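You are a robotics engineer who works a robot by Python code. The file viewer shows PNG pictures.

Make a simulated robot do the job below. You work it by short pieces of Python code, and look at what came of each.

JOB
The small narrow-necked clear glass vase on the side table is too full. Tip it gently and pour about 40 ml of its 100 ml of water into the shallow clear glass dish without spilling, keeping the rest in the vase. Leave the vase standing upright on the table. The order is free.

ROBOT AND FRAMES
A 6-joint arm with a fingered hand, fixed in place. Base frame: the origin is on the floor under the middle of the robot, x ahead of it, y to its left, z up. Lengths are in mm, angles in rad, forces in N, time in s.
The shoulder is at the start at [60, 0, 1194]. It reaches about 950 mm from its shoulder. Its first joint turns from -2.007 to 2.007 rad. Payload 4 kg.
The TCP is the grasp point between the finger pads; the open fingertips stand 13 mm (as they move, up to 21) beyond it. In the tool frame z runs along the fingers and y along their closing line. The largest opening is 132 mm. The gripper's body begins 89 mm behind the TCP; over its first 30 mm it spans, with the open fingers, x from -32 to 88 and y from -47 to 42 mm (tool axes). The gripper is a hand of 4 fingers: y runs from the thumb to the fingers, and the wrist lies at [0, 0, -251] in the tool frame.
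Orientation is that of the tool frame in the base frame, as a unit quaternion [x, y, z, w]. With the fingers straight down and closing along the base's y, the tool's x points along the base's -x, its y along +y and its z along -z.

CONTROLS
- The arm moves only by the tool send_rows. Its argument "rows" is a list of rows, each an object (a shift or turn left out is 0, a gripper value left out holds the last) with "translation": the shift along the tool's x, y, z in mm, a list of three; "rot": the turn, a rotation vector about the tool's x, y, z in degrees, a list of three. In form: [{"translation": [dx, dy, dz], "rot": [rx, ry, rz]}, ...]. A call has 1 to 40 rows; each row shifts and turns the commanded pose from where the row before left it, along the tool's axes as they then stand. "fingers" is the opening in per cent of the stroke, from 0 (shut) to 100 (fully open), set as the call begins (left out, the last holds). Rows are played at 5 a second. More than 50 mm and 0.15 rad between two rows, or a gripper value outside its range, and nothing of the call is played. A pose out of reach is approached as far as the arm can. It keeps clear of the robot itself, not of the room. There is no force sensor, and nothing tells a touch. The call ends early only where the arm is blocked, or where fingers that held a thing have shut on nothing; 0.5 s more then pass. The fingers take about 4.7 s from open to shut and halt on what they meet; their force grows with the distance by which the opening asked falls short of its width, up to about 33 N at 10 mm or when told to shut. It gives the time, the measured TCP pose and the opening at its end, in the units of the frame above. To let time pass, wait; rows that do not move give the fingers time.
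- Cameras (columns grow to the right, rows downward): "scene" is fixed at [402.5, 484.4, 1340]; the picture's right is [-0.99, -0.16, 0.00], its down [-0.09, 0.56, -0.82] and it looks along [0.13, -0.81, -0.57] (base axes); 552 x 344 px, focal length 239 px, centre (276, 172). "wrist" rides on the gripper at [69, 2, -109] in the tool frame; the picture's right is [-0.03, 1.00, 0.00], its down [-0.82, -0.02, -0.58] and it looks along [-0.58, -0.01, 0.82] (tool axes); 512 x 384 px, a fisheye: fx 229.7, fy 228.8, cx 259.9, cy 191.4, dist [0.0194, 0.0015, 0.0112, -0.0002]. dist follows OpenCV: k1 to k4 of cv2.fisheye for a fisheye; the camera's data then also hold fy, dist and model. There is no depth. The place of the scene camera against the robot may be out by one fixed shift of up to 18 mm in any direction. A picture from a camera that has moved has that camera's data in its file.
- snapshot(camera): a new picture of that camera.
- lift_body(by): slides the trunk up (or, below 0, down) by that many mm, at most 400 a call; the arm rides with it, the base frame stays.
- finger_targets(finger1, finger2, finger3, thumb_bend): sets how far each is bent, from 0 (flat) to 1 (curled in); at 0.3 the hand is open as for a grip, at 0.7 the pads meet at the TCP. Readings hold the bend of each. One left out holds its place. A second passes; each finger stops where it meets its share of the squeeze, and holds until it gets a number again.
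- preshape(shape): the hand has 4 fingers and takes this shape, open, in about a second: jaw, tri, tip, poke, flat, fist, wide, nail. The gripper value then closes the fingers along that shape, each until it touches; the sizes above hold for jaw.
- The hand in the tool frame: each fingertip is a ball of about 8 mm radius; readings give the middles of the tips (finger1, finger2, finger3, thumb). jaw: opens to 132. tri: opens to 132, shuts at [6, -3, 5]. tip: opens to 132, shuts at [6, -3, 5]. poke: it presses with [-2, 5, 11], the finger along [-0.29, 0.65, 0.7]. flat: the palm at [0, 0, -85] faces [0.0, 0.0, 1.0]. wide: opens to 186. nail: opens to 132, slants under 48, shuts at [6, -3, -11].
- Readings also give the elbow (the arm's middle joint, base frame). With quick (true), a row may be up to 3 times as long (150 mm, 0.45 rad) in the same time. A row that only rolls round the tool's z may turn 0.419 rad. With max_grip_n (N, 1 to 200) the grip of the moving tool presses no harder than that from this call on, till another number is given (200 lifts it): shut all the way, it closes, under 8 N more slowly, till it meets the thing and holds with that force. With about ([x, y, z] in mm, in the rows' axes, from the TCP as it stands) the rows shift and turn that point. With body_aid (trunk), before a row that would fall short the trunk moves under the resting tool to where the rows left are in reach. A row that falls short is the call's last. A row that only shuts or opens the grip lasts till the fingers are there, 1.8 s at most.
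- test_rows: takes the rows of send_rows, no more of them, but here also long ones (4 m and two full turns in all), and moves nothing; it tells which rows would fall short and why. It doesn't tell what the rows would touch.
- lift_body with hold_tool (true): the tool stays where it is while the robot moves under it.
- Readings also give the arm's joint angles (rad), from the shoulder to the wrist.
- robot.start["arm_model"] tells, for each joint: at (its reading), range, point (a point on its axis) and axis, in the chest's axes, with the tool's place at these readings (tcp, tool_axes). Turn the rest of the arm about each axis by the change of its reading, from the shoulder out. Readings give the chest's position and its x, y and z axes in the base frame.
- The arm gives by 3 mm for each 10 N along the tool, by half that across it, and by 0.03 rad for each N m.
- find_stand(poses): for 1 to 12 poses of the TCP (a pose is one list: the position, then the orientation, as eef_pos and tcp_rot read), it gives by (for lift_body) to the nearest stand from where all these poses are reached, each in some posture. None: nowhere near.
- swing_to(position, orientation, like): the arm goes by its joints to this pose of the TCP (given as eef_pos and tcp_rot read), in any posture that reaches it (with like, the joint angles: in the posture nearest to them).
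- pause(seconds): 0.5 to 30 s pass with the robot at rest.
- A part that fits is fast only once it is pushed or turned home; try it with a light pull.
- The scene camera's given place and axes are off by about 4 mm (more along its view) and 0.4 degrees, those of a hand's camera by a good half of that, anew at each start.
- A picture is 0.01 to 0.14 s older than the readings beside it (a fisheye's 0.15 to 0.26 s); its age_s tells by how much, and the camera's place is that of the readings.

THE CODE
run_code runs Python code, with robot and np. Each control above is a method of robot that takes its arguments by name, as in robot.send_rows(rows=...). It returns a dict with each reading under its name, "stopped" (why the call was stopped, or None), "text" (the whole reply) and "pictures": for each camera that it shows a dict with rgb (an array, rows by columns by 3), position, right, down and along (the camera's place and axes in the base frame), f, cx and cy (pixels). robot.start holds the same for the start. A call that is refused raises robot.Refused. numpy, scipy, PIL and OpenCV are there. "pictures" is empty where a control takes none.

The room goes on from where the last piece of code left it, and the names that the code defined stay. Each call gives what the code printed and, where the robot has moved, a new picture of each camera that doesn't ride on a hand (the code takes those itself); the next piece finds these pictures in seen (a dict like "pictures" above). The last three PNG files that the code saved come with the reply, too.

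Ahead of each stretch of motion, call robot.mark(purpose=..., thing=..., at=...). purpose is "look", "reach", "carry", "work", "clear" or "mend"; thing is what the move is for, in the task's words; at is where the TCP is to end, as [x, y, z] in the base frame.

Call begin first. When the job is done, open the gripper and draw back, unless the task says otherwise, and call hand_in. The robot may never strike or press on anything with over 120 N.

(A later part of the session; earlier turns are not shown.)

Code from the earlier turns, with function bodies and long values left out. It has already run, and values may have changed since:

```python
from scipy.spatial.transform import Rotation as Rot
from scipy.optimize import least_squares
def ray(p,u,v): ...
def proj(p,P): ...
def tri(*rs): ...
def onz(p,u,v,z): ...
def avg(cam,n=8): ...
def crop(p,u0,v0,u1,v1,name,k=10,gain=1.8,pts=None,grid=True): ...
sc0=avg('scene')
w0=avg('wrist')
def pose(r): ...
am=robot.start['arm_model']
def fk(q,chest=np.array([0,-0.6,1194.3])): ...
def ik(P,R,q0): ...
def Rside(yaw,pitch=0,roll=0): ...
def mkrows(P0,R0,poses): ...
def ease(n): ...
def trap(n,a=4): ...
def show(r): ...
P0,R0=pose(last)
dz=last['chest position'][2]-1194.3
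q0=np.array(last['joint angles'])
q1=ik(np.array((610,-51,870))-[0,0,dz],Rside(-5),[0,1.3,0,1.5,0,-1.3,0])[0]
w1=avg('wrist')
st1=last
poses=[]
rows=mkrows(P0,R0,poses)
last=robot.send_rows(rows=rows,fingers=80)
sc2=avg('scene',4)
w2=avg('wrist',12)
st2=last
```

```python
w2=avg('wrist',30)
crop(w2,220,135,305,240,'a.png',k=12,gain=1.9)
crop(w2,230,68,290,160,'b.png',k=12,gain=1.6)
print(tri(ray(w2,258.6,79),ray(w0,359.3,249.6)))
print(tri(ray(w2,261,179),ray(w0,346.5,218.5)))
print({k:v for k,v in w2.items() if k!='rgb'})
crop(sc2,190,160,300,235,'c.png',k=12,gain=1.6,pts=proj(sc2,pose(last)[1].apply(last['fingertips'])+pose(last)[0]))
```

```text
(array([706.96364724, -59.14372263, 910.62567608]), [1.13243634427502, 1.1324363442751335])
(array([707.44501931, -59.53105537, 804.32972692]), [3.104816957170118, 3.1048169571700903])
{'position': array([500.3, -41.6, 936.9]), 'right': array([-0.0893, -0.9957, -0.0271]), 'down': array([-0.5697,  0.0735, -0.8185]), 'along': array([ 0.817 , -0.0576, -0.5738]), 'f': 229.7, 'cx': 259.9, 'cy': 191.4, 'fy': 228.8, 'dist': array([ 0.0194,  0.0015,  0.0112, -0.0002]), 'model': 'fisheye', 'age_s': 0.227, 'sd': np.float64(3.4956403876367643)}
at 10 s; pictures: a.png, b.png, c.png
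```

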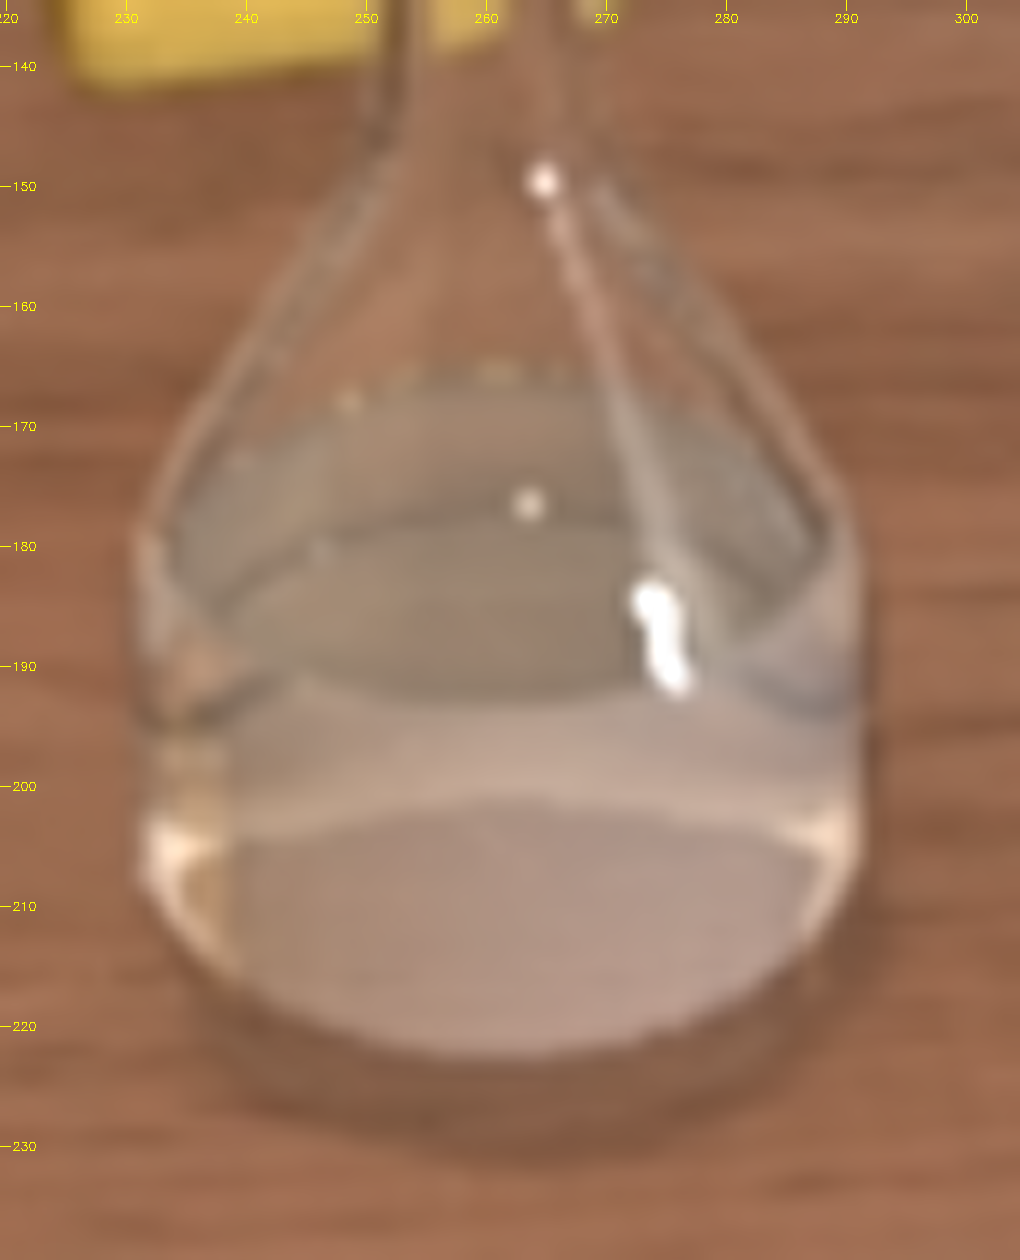

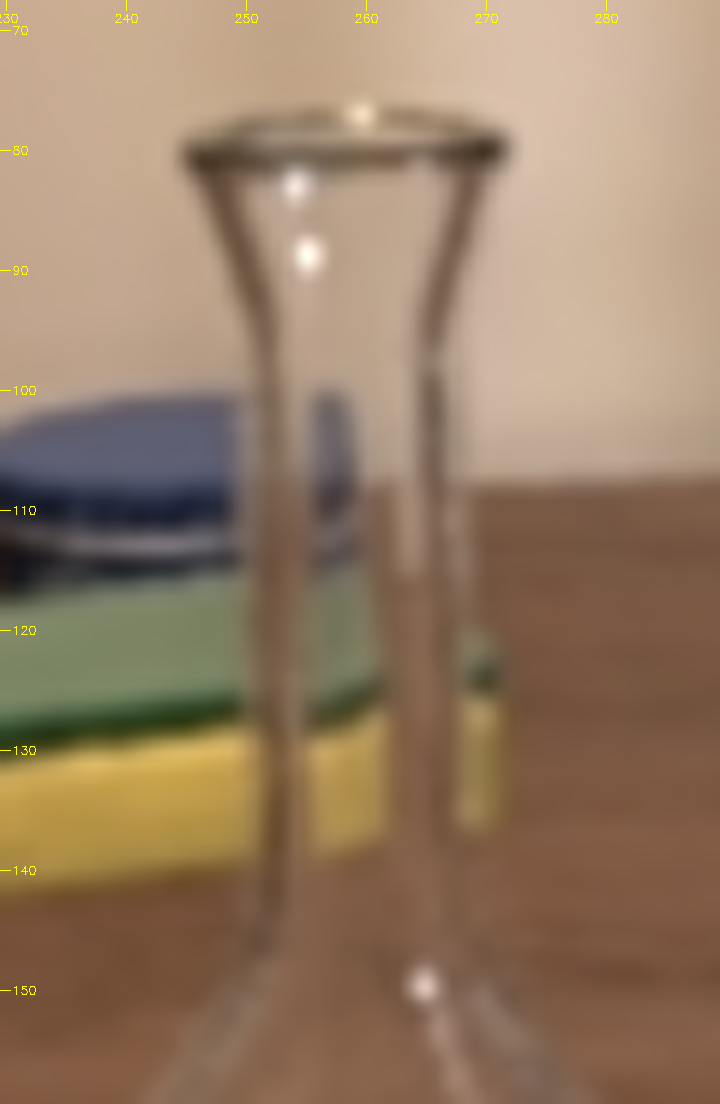

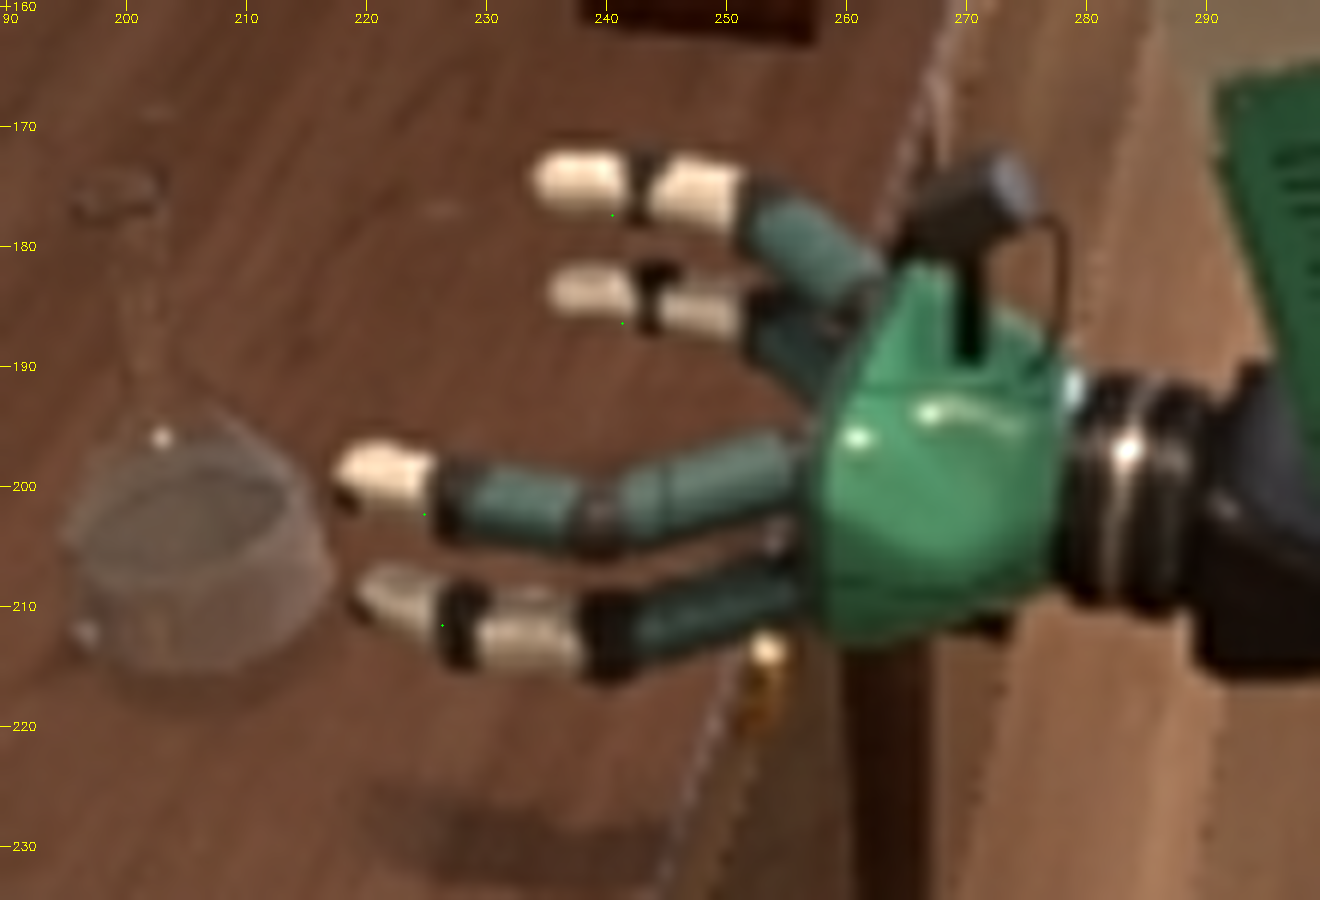

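```python
def ballpts(p,C,r=8):
    d=C-p['position'];d/=np.linalg.norm(d);a=np.cross(d,[0,0,1.]);a/=np.linalg.norm(a);b=np.cross(d,a)
    t=np.linspace(0,2*np.pi,40);return proj(p,C+r*(np.outer(np.cos(t),a)+np.outer(np.sin(t),b)))
def tipsw(st): return pose(st)[1].apply(st['fingertips'])+pose(st)[0]
print(proj(w2,tipsw(st2)))
crop(w2,125,115,395,225,'a.png',k=6,gain=1.4,pts=np.vstack([ballpts(w2,c) for c in tipsw(st2)]))
crop(w0,140,150,380,310,'b.png',k=6,gain=1.8)
crop(sc0,80,125,290,230,'c.png',k=7,gain=2)
```

```text
[[362.8093349  143.25019232]
 [351.35058005 194.4983705 ]
 [167.62110302 197.65663942]
 [153.63309619 149.0769725 ]]
at 10 s; pictures: a.png, b.png, c.png
```

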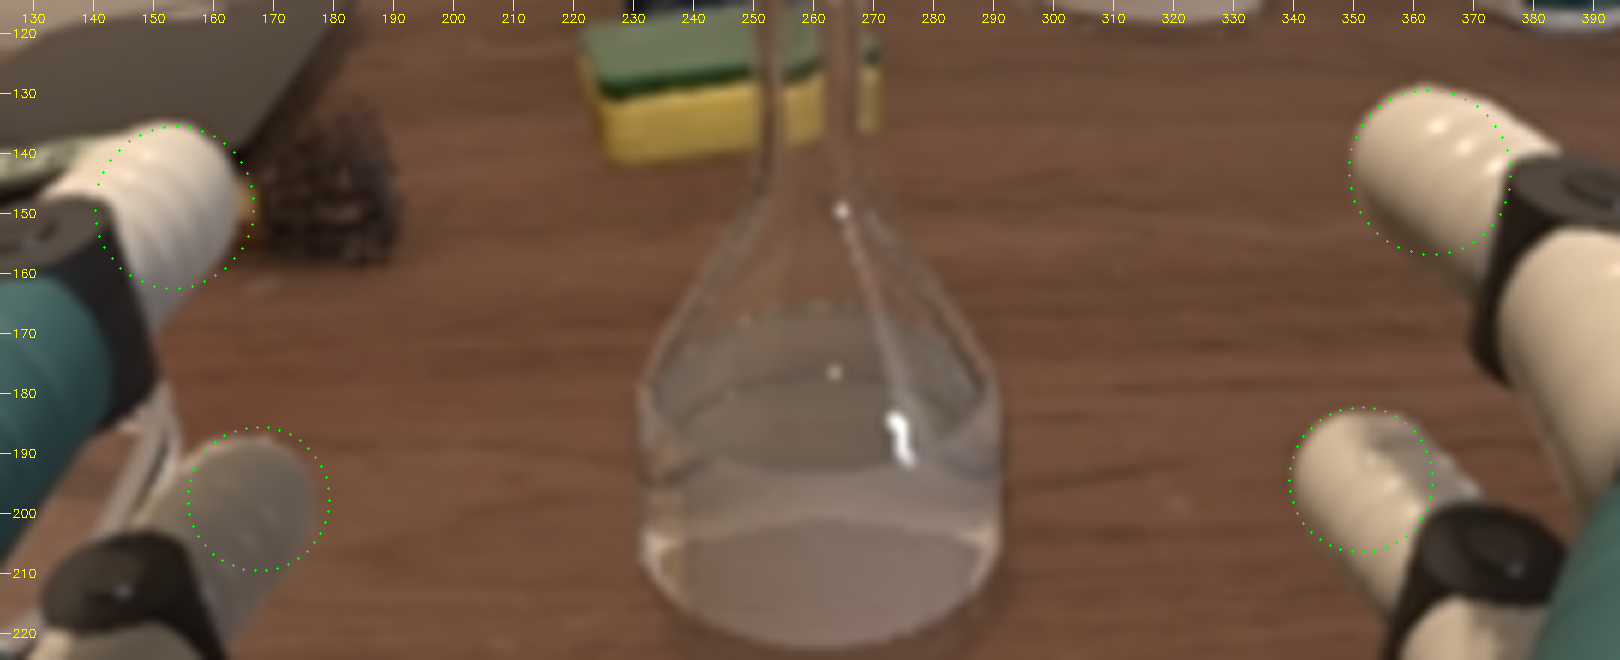

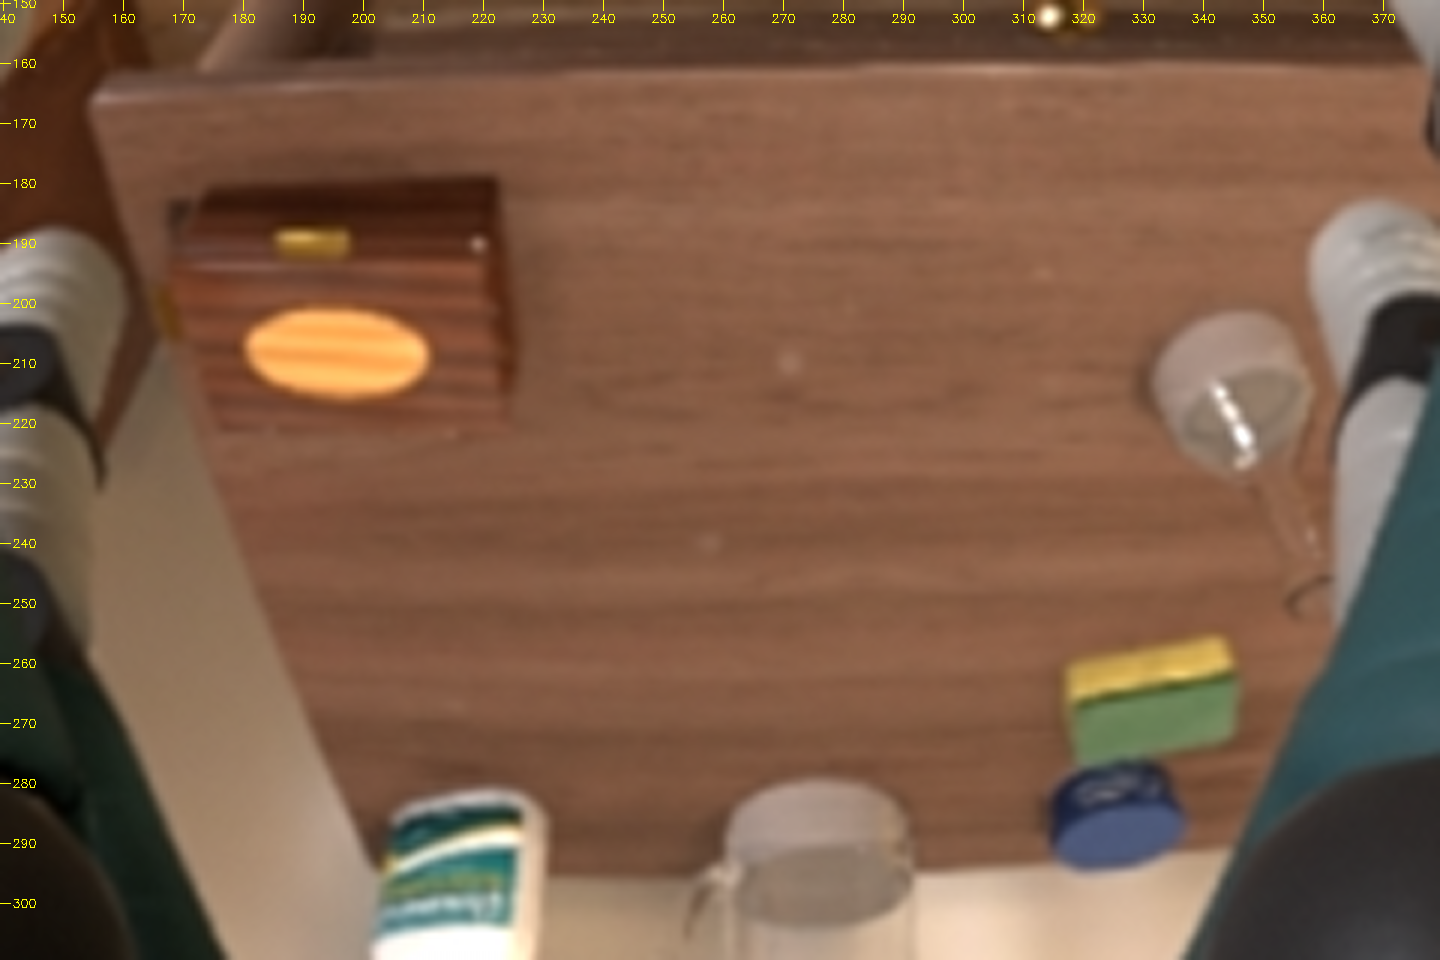

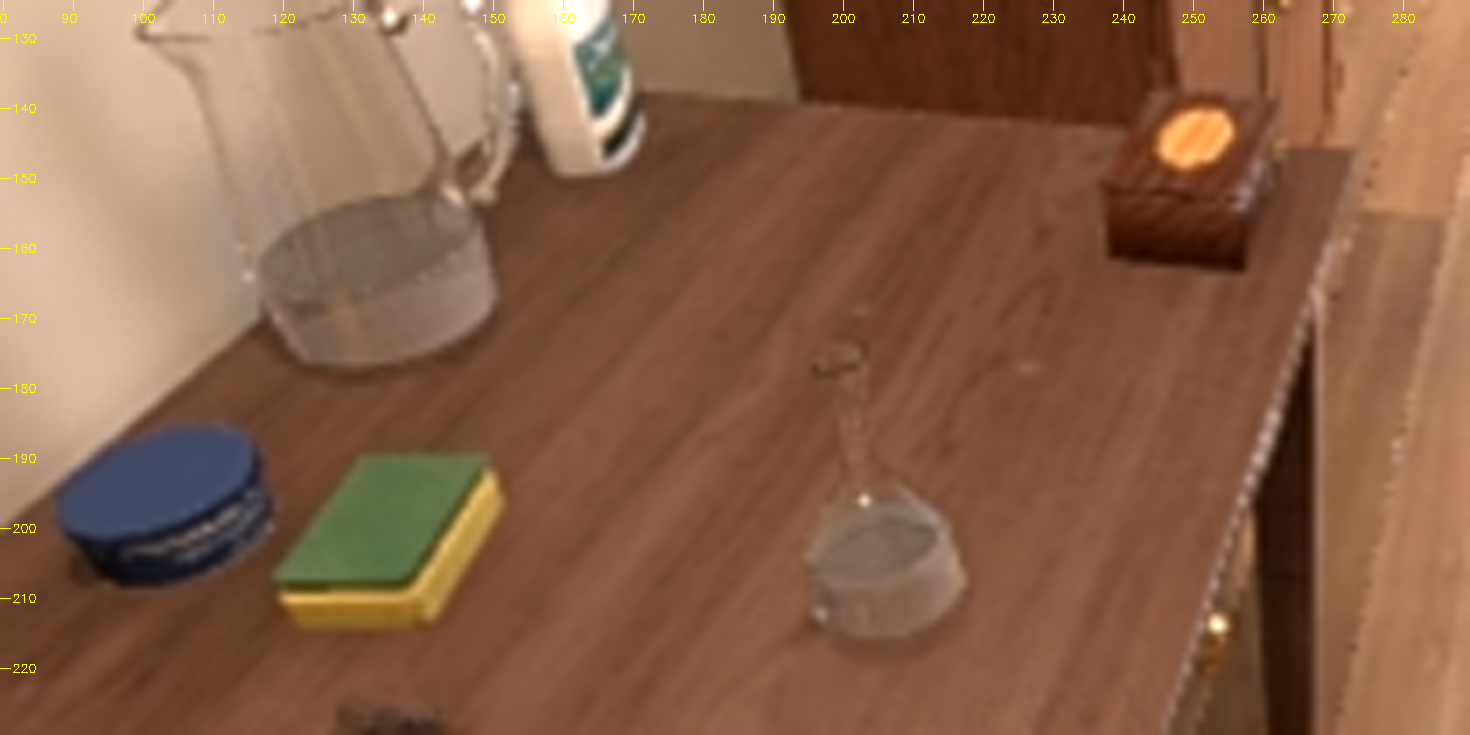

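```python
def adj(p,x):
    M=np.array([p['right'],p['down'],p['along']]).T;q=dict(p)
    q['position']=p['position']+M@x[:3];M2=M@Rot.from_rotvec(np.radians(x[3:6])).as_matrix()
    q['right'],q['down'],q['along']=M2.T;return q
feat={'corner':[('s',272.8,146.2),('w0',154.7,165.7)],
'spot1':[('s',226.2,177),('w0',271.1,209.7),('w1',274.3,263.9)],
'spot2':[('s',202.3,168.8),('w0',257.7,239.8),('w1',256.8,291.8)],
'boxc':[('s',257.3,163),('w0',222.3,179),('w1',209.8,232),('w2',498,233.8)],
'oval':[('s',250.3,144.2),('w0',195.6,208.3),('w1',176.3,269.5)],
'mouth':[('s',199.3,175.7),('w0',359.3,249.8),('w2',258.3,79.6)],
'sp1':[('s',149.6,190),('w0',317.3,266.5),('w2',270.5,122)],
'sp2':[('s',138.2,207.8),('w0',345.8,262.5),('w2',224.8,129)],
'tin':[('s',102.3,193.3),('w0',326,289),('w2',243.5,104.8)]}
cams={'s':sc0,'w0':w0,'w1':w1,'w2':w2}
names=list(feat)
X0=[tri(*[ray(cams[c],u,v) for c,u,v in feat[n]])[0] for n in names]
T2=tipsw(st2);T0=tipsw(robot.start)
def res(x):
    cs={'s':adj(sc0,x[:6])}
    for i,c in enumerate(('w0','w1','w2')): cs[c]=adj(cams[c],x[6:12]+x[12+6*i:18+6*i])
    r=[x[:3]/10,x[3:6]/.4,x[6:9]/2,x[9:12]/.25,x[12:30]/np.tile([.5,.5,.5,.1,.1,.1],3)]
    X=x[31:].reshape(-1,3)
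    for n,Pp in zip(names,X):
        for c,u,v in feat[n]: r.append((proj(cs[c],Pp)[0]-[u,v])/.6)
    r.append((X[:4,2]-x[30])/.7)
    r.append(((proj(cs['s'],T2)-[(236.3,174.4),(237.4,183.7),(221.8,208.8),(220,199)])/.5).ravel())
    r.append(((proj(cs['s'],T0[:2])-[(323.8,99),(311,98.6)])/.7).ravel())
    r.append(((proj(adj(w2,x[6:12]),T2)-[(362.5,142.7),(351.3,194.5),(166,198),(152,148.5)])/1).ravel())
    return np.concatenate(r)
s=least_squares(res,np.r_[np.zeros(30),760,np.ravel(X0)],loss='soft_l1');x=s.x
print(x[:12].round(2),x[30],s.cost);print(dict(zip(names,x[31:].reshape(-1,3).round(1).tolist())));print(res(x)[30:].round(1))
XS,XW=x[:6].copy(),x[6:12].copy();W2=adj(w2,XW+x[24:30]);S0=adj(sc0,XS);W0=adj(w0,XW+x[12:18]);W1=adj(w1,XW+x[18:24])
ZT=x[30];V=x[31:].reshape(-1,3)[5]
def sil(p,u,v,C=V,ax=np.array([0,0,1.])):
    o,d=ray(p,u,v);n=np.cross(d,ax);n/=np.linalg.norm(n)
    t=np.linalg.lstsq(np.c_[d,-ax],C-o,rcond=None)[0]
    return round(float((o-C)@n),1),round(float((C+ax*t[1])[2]),1)
for uv in [(244.6,80.3),(271.8,79.8),(246,83),(270.3,82.5),(249.6,95),(267.5,95),(249.5,105),(267.5,105),(250,120),(268,120),(250.3,135),(267.8,135),(250,147),(269,147),(242,160),(279.5,160),(235.5,170),(285.8,170),(230.8,180),(291,180),(231,195),(291.5,195),(231.3,206),(291.3,206)]: print(uv,sil(W2,*uv))
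```

```text
[ 5.43  5.63 -1.57 -0.22  0.61 -0.16  0.47 -0.57  1.   -0.29  0.04 -0.02] 760.7130948381451 8.971847646336249
{'corner': [559.8, -544.2, 760.6], 'spot1': [706.0, -257.3, 760.6], 'spot2': [824.8, -297.6, 760.6], 'boxc': [605.5, -376.4, 761.0], 'oval': [648.3, -439.0, 818.8], 'mouth': [709.9, -58.7, 909.4], 'sp1': [934.3, -98.8, 793.2], 'sp2': [918.8, -9.0, 791.8], 'tin': [1076.8, -49.0, 798.5]}
[ 0.8 -0.3  0.2  0.3  0.6  0.1  0.3  0.2 -0.1  0.3  0.5  0.1 -0.2  0.4
  0.2  0.1 -0.4  0.6 -0.1  0.3 -0.2 -0.4 -0.2  0.2 -0.1  0.1  0.  -0.2
 -0.1  0.2 -0.1 -0.2 -0.4 -0.5 -0.2 -0.1 -0.2 -0.6  2.9  1.   0.5  1.1
 -0.2 -0.  -0.3 -0.9 -0.1 -0.3 -0.   0.1 -0.2 -0.3 -0.1 -0.2 -0.1 -0.1
 -0.1  0.4 -0.1  0.5 -0.4  0.1  0.1 -0.4  0.7  0.6 -0.5 -0.2 -0.1 -0.4
  0.3  0.1 -0.2 -0.2  0.2 -0.6 -0.   0.1]
(244.6, 80.3) (-12.0, 909.2)
(271.8, 79.8) (11.9, 909.0)
(246, 83) (-10.9, 906.7)
(270.3, 82.5) (10.6, 906.5)
(249.6, 95) (-8.1, 895.4)
(267.5, 95) (7.9, 894.9)
(249.5, 105) (-8.6, 885.9)
(267.5, 105) (7.8, 885.4)
(250, 120) (-8.8, 871.2)
(268, 120) (8.0, 870.7)
(250.3, 135) (-9.2, 855.9)
(267.8, 135) (7.7, 855.4)
(250, 147) (-10.1, 843.2)
(269, 147) (8.7, 842.5)
(242, 160) (-18.9, 829.5)
(279.5, 160) (19.3, 828.3)
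(235.5, 170) (-26.5, 818.9)
(285.8, 170) (26.1, 817.2)
(230.8, 180) (-32.4, 807.9)
(291, 180) (32.0, 805.7)
(231, 195) (-34.2, 788.6)
(291.5, 195) (33.6, 786.2)
(231.3, 206) (-35.4, 773.3)
(291.3, 206) (34.2, 770.6)
at 10 s; pictures: none, as the robot has not moved
```

```python
def camM(p): return Rot.from_matrix(np.array([p['right'],p['down'],p['along']]).T)
ms=[];rs=[]
for st,w in((robot.start,w0),(st1,w1),(st2,w2)):
    P,R=pose(st);ms.append(R.inv().apply(w['position']-P));rs.append(R.inv()*camM(w));print(ms[-1],rs[-1].as_rotvec(degrees=True))
MP=np.array([69,2,-109.]);MR=Rot.concatenate(rs).mean()
def toolpose(w):
    R=camM(w)*MR.inv();return w['position']-R.apply(MP),R
P0,R0=toolpose(w2);print(P0,R0.as_matrix().round(4))
V=np.array([709.9,-58.5,909.4])
Rg=Rside(-5);Pg=np.array([V[0],V[1],866.5])-Rg.apply([0,0,4.])
d=R0.inv().apply(Pg-P0);print(Pg,d)
robot.mark(purpose='reach',thing='small narrow-necked glass vase',at=[float(a) for a in Pg])
tt=np.diff(np.r_[0,ease(10)])
last=robot.send_rows(rows=[{'translation':[float(a) for a in d*t]} for t in tt],fingers=42);show(last)
w3=avg('wrist',24);sc3=avg('scene',4);st3=last
W3=adj(w3,XW);print(toolpose(w3)[0])
def circ(C,r,ax=np.array([0,0,1.]),n=60):
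    a=np.cross(ax,[1,0,0.]);a/=np.linalg.norm(a);b=np.cross(ax,a);t=np.linspace(0,2*np.pi,n,endpoint=False)
    return C+r*(np.outer(np.cos(t),a)+np.outer(np.sin(t),b))
pts=np.vstack([proj(W3,circ(V,12)),proj(W3,circ(np.r_[V[:2],ZT],34.5))])
crop(w3,100,50,420,340,'a.png',k=4,gain=1.6,pts=pts)
crop(w3,205,200,320,330,'b.png',k=9,gain=1.9)
crop(sc3,170,150,270,235,'c.png',k=12,gain=1.6)
```

```text
[  69.61645817    1.51645817 -108.15816708] [-27.37832439 -28.31881761  88.34148989]
[  70.41925296    3.31925296 -109.55296149] [-27.42251927 -28.26159221  88.22282919]
[  67.86326522    2.41960432 -110.61818453] [-27.45308419 -27.95966717  88.25034905]
[609.4628022  -49.35951486 868.56792447] [[-6.200e-03 -9.000e-02  9.959e-01]
 [-9.000e-04 -9.959e-01 -9.010e-02]
 [ 1.000e+00 -1.500e-03  6.100e-03]]
[705.91522121 -58.15137703 866.5       ] [-2.65742419e+00  7.43071242e-02  9.68378793e+01]
{'stopped': None, 'clock': 11.8, 'eef_pos': [707.1, -58.9, 867.2], 'tcp_rot': [0.705, -0.032, 0.708, 0.031], 'opening': 55.3, 'bend': [0.53, 0.53, 0.53, 0.53], 'fingertips': [[17.7, 35.2, 4.7], [-18.3, 36.3, 5.2], [-17.9, -36.1, 5.6], [17.2, -36.5, 4.3]], 'joint angles': [0.089, 1.079, 0.0, 2.063, 0.0, -1.576, 1.573], 'chest position': [-0.0, -0.8, 1013.4]}
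[706.65164562 -57.84848637 868.20080403]
at 12 s; pictures: scene, a.png, b.png, c.png
```

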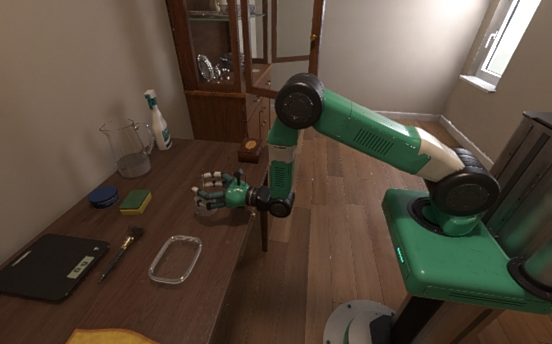

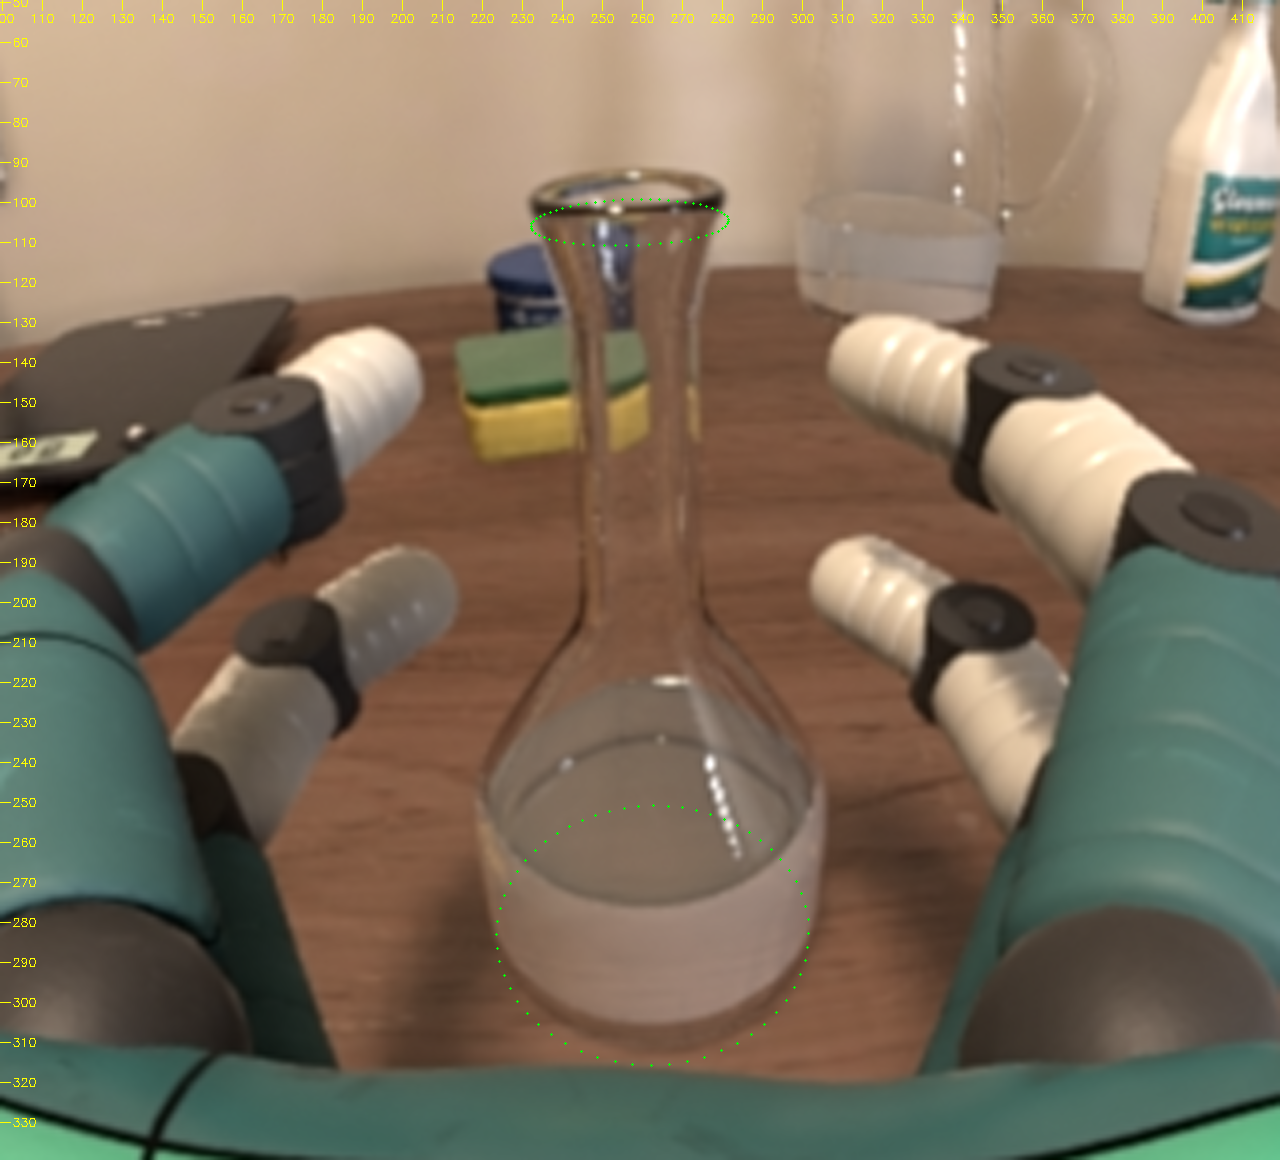

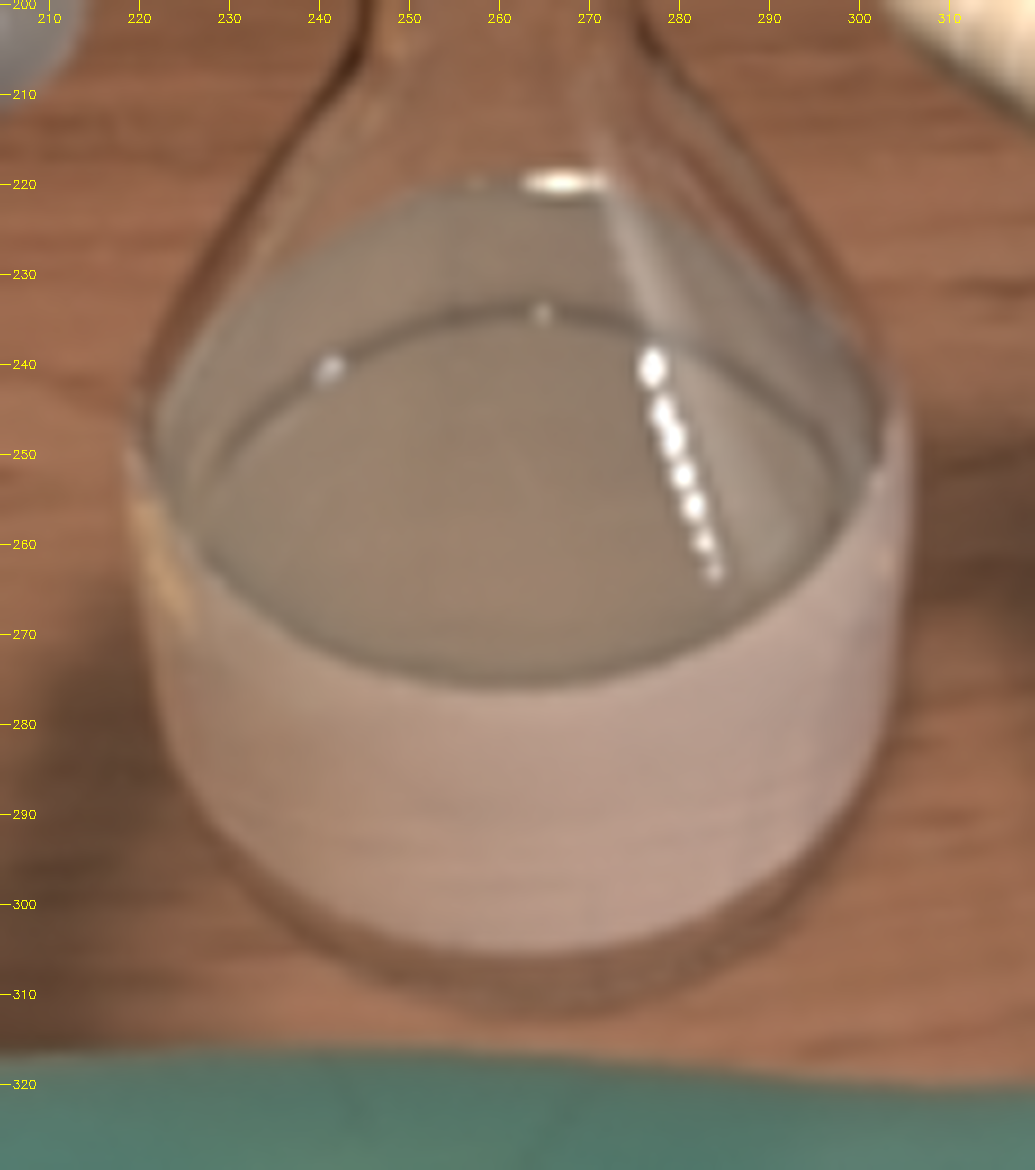

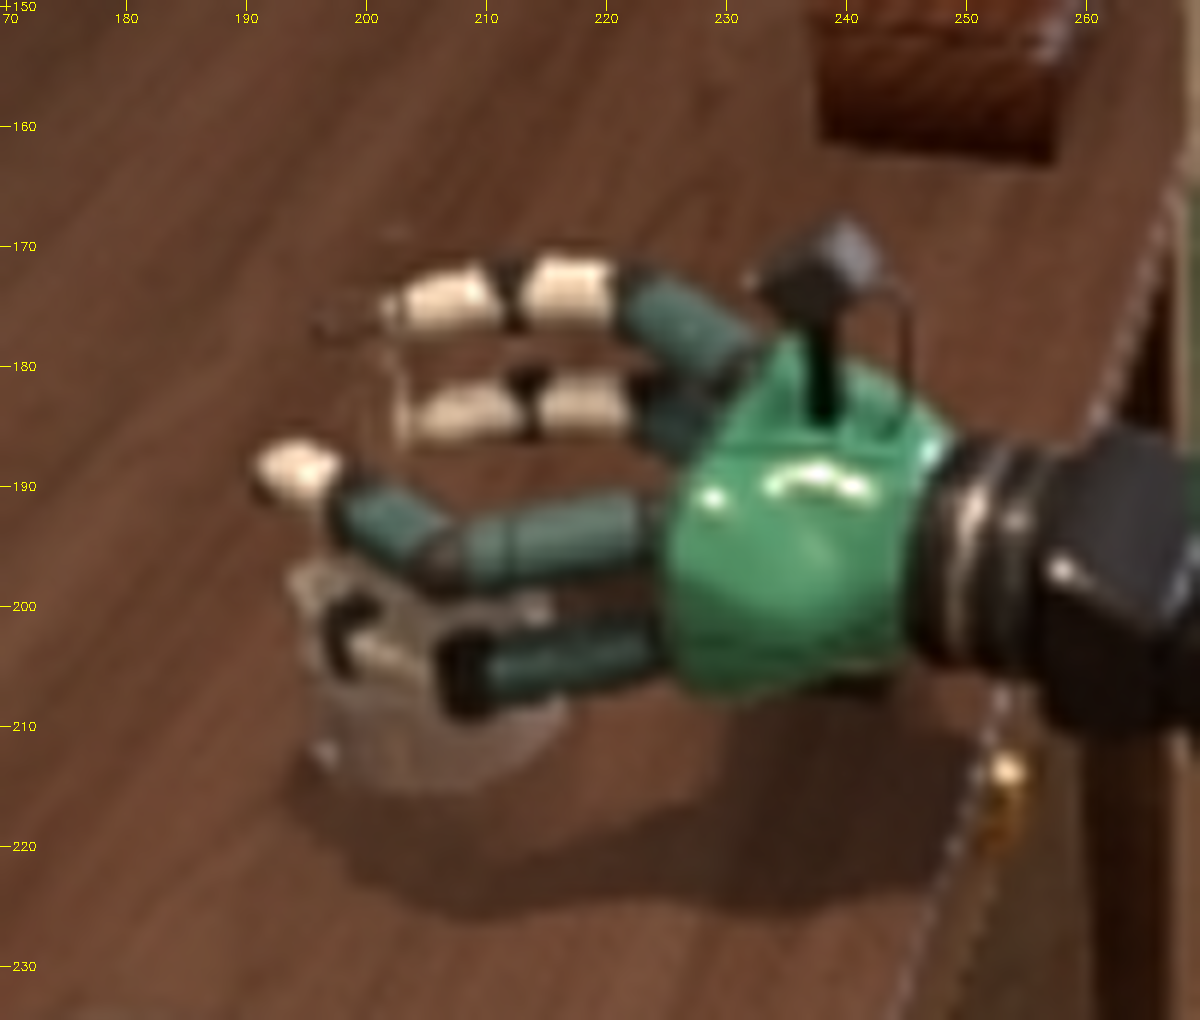

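```python
Z={'translation':[0,0,0]}
last=robot.send_rows(rows=[Z,Z],fingers=0);show(last)
w4=avg('wrist',24);st4=last
crop(w4,100,50,420,340,'a.png',k=4,gain=1.6)
dd=dict(w4);dd['rgb']=128+2*(w4['rgb']-w3['rgb']);crop(dd,100,50,420,340,'b.png',k=4,gain=1)
```

```text
{'stopped': None, 'clock': 14.2, 'eef_pos': [707.5, -58.9, 867.2], 'tcp_rot': [0.705, -0.031, 0.708, 0.031], 'opening': 15.3, 'bend': [0.67, 0.66, 0.68, 0.66], 'fingertips': [[17.7, 13.5, 4.4], [-18.3, 14.7, 4.1], [-17.5, -12.1, 2.9], [17.9, -11.0, 2.7]], 'joint angles': [0.091, 1.077, 0.0, 2.063, -0.002, -1.574, 1.571], 'chest position': [-0.2, -0.8, 1013.4]}
at 14 s; pictures: scene, a.png, b.png
```

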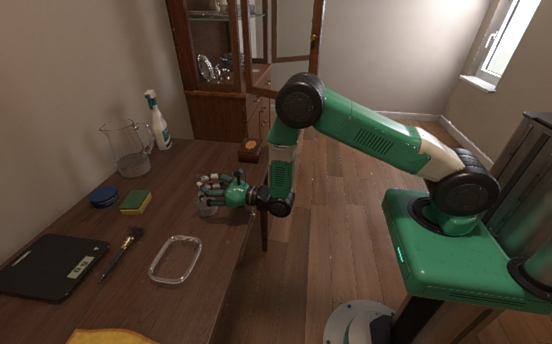

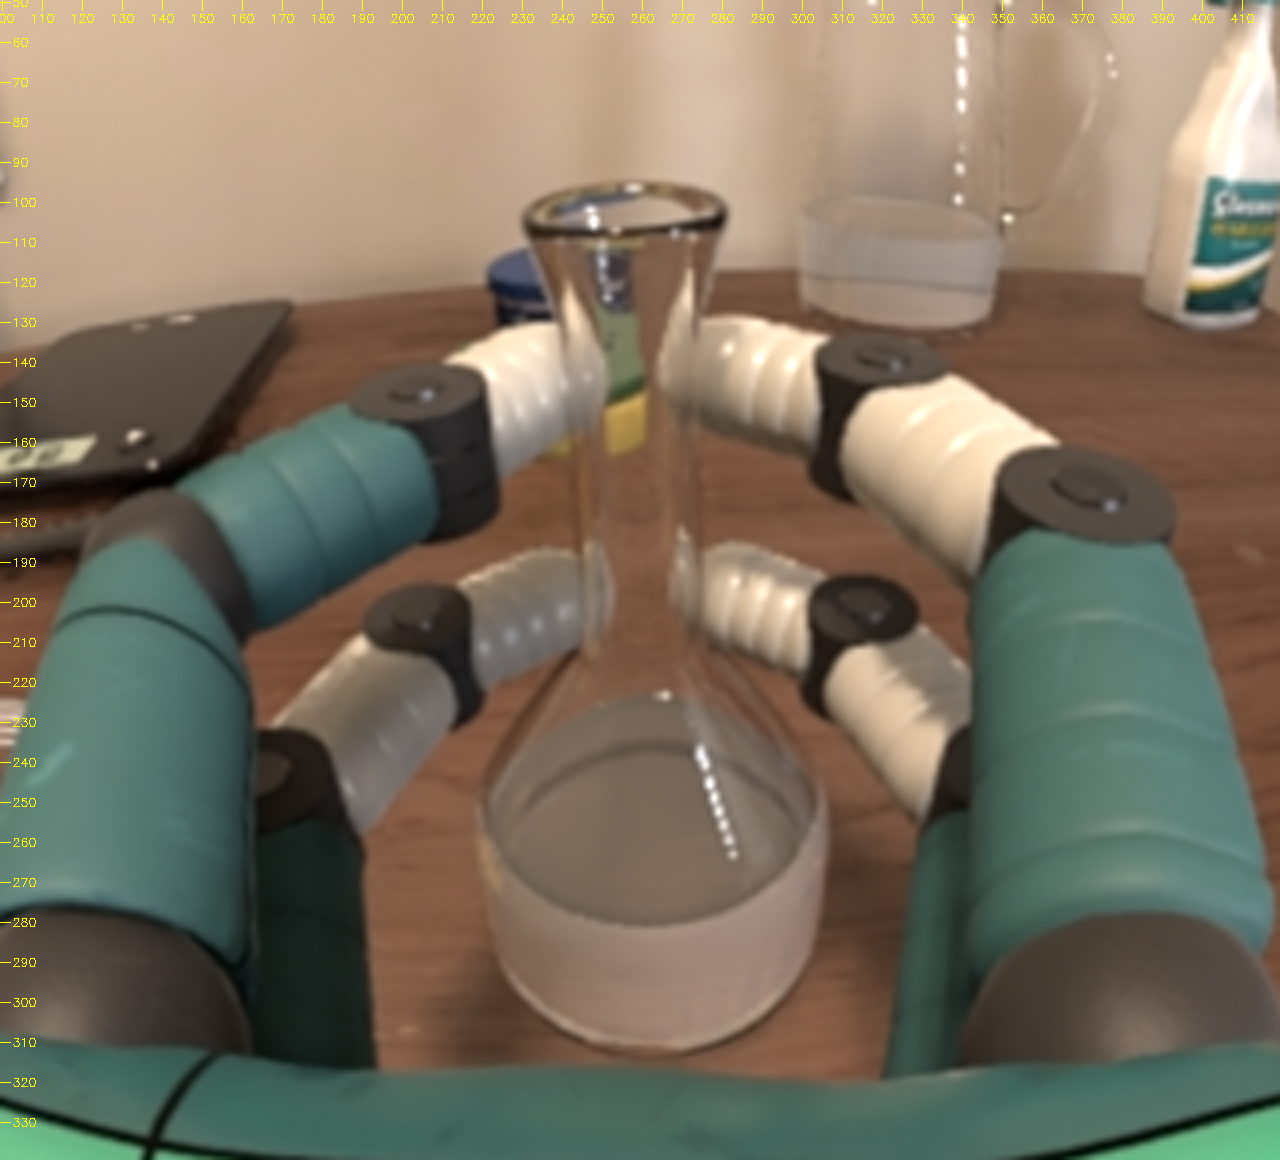

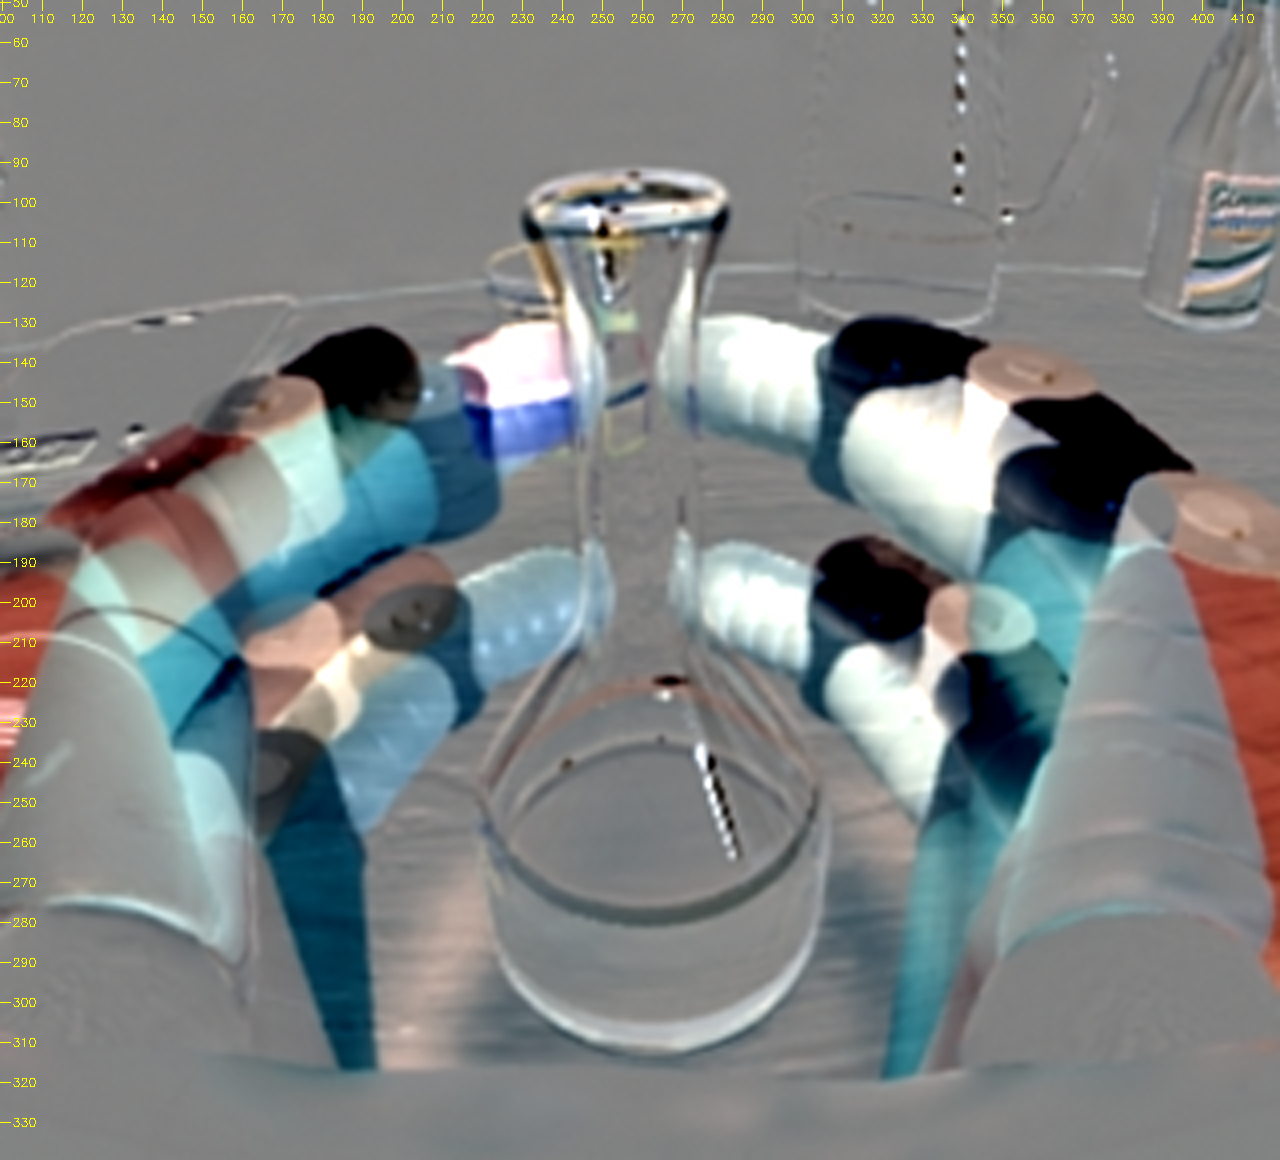

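```python
def toolcam(w):
    q=dict(w);q['position']=MP.copy();q['right'],q['down'],q['along']=MR.as_matrix().T;return adj(q,XW)
TC=toolcam(w4)
def onx(u,v,x):
    o,d=ray(TC,u,v);return o+d*(x-o[0])/d[0]
for n,uv in [('w3 f1',[(358,142),(404,177)]),('w4 f1',[(319.5,139),(372,171)]),('w3 th',[(163.5,150.5)]),('w4 th',[(203,147.5)])]:
    print(n,[onx(*a,28).round(1) for a in uv])
last=robot.pause(seconds=2);show(last)
w5=avg('wrist',24);sc5=avg('scene',4)
dd=dict(w5);dd['rgb']=128+4*(w5['rgb']-w4['rgb']);crop(dd,100,50,420,340,'b.png',k=4,gain=1)
crop(w5,200,85,330,240,'a.png',k=8,gain=1.3,pts=np.vstack([ballpts(TC,np.array(c)) for c in last['fingertips']]))
crop(sc5,170,150,270,235,'c.png',k=12,gain=1.6,pts=proj(S0,tipsw(last)))
```

```text
w3 f1 [array([ 28. ,  47.9, -12.3]), array([ 28. ,  55.6, -43.5])]
w4 f1 [array([28. , 29.2, -9.8]), array([ 28. ,  43.2, -39.3])]
w3 th [array([ 28. , -42.7, -17.2])]
w4 th [array([ 28. , -23.7, -16.7])]
{'stopped': None, 'clock': 16.2, 'eef_pos': [707.5, -58.9, 867.2], 'tcp_rot': [0.704, -0.032, 0.709, 0.032], 'opening': 15.2, 'bend': [0.67, 0.66, 0.68, 0.66], 'fingertips': [[17.7, 13.5, 4.4], [-18.3, 14.7, 4.1], [-17.5, -12.1, 2.9], [17.9, -11.0, 2.7]], 'joint angles': [0.091, 1.077, 0.0, 2.063, 0.0, -1.574, 1.571], 'chest position': [-0.2, -0.8, 1013.4]}
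at 16 s; pictures: scene, b.png, a.png, c.png
```

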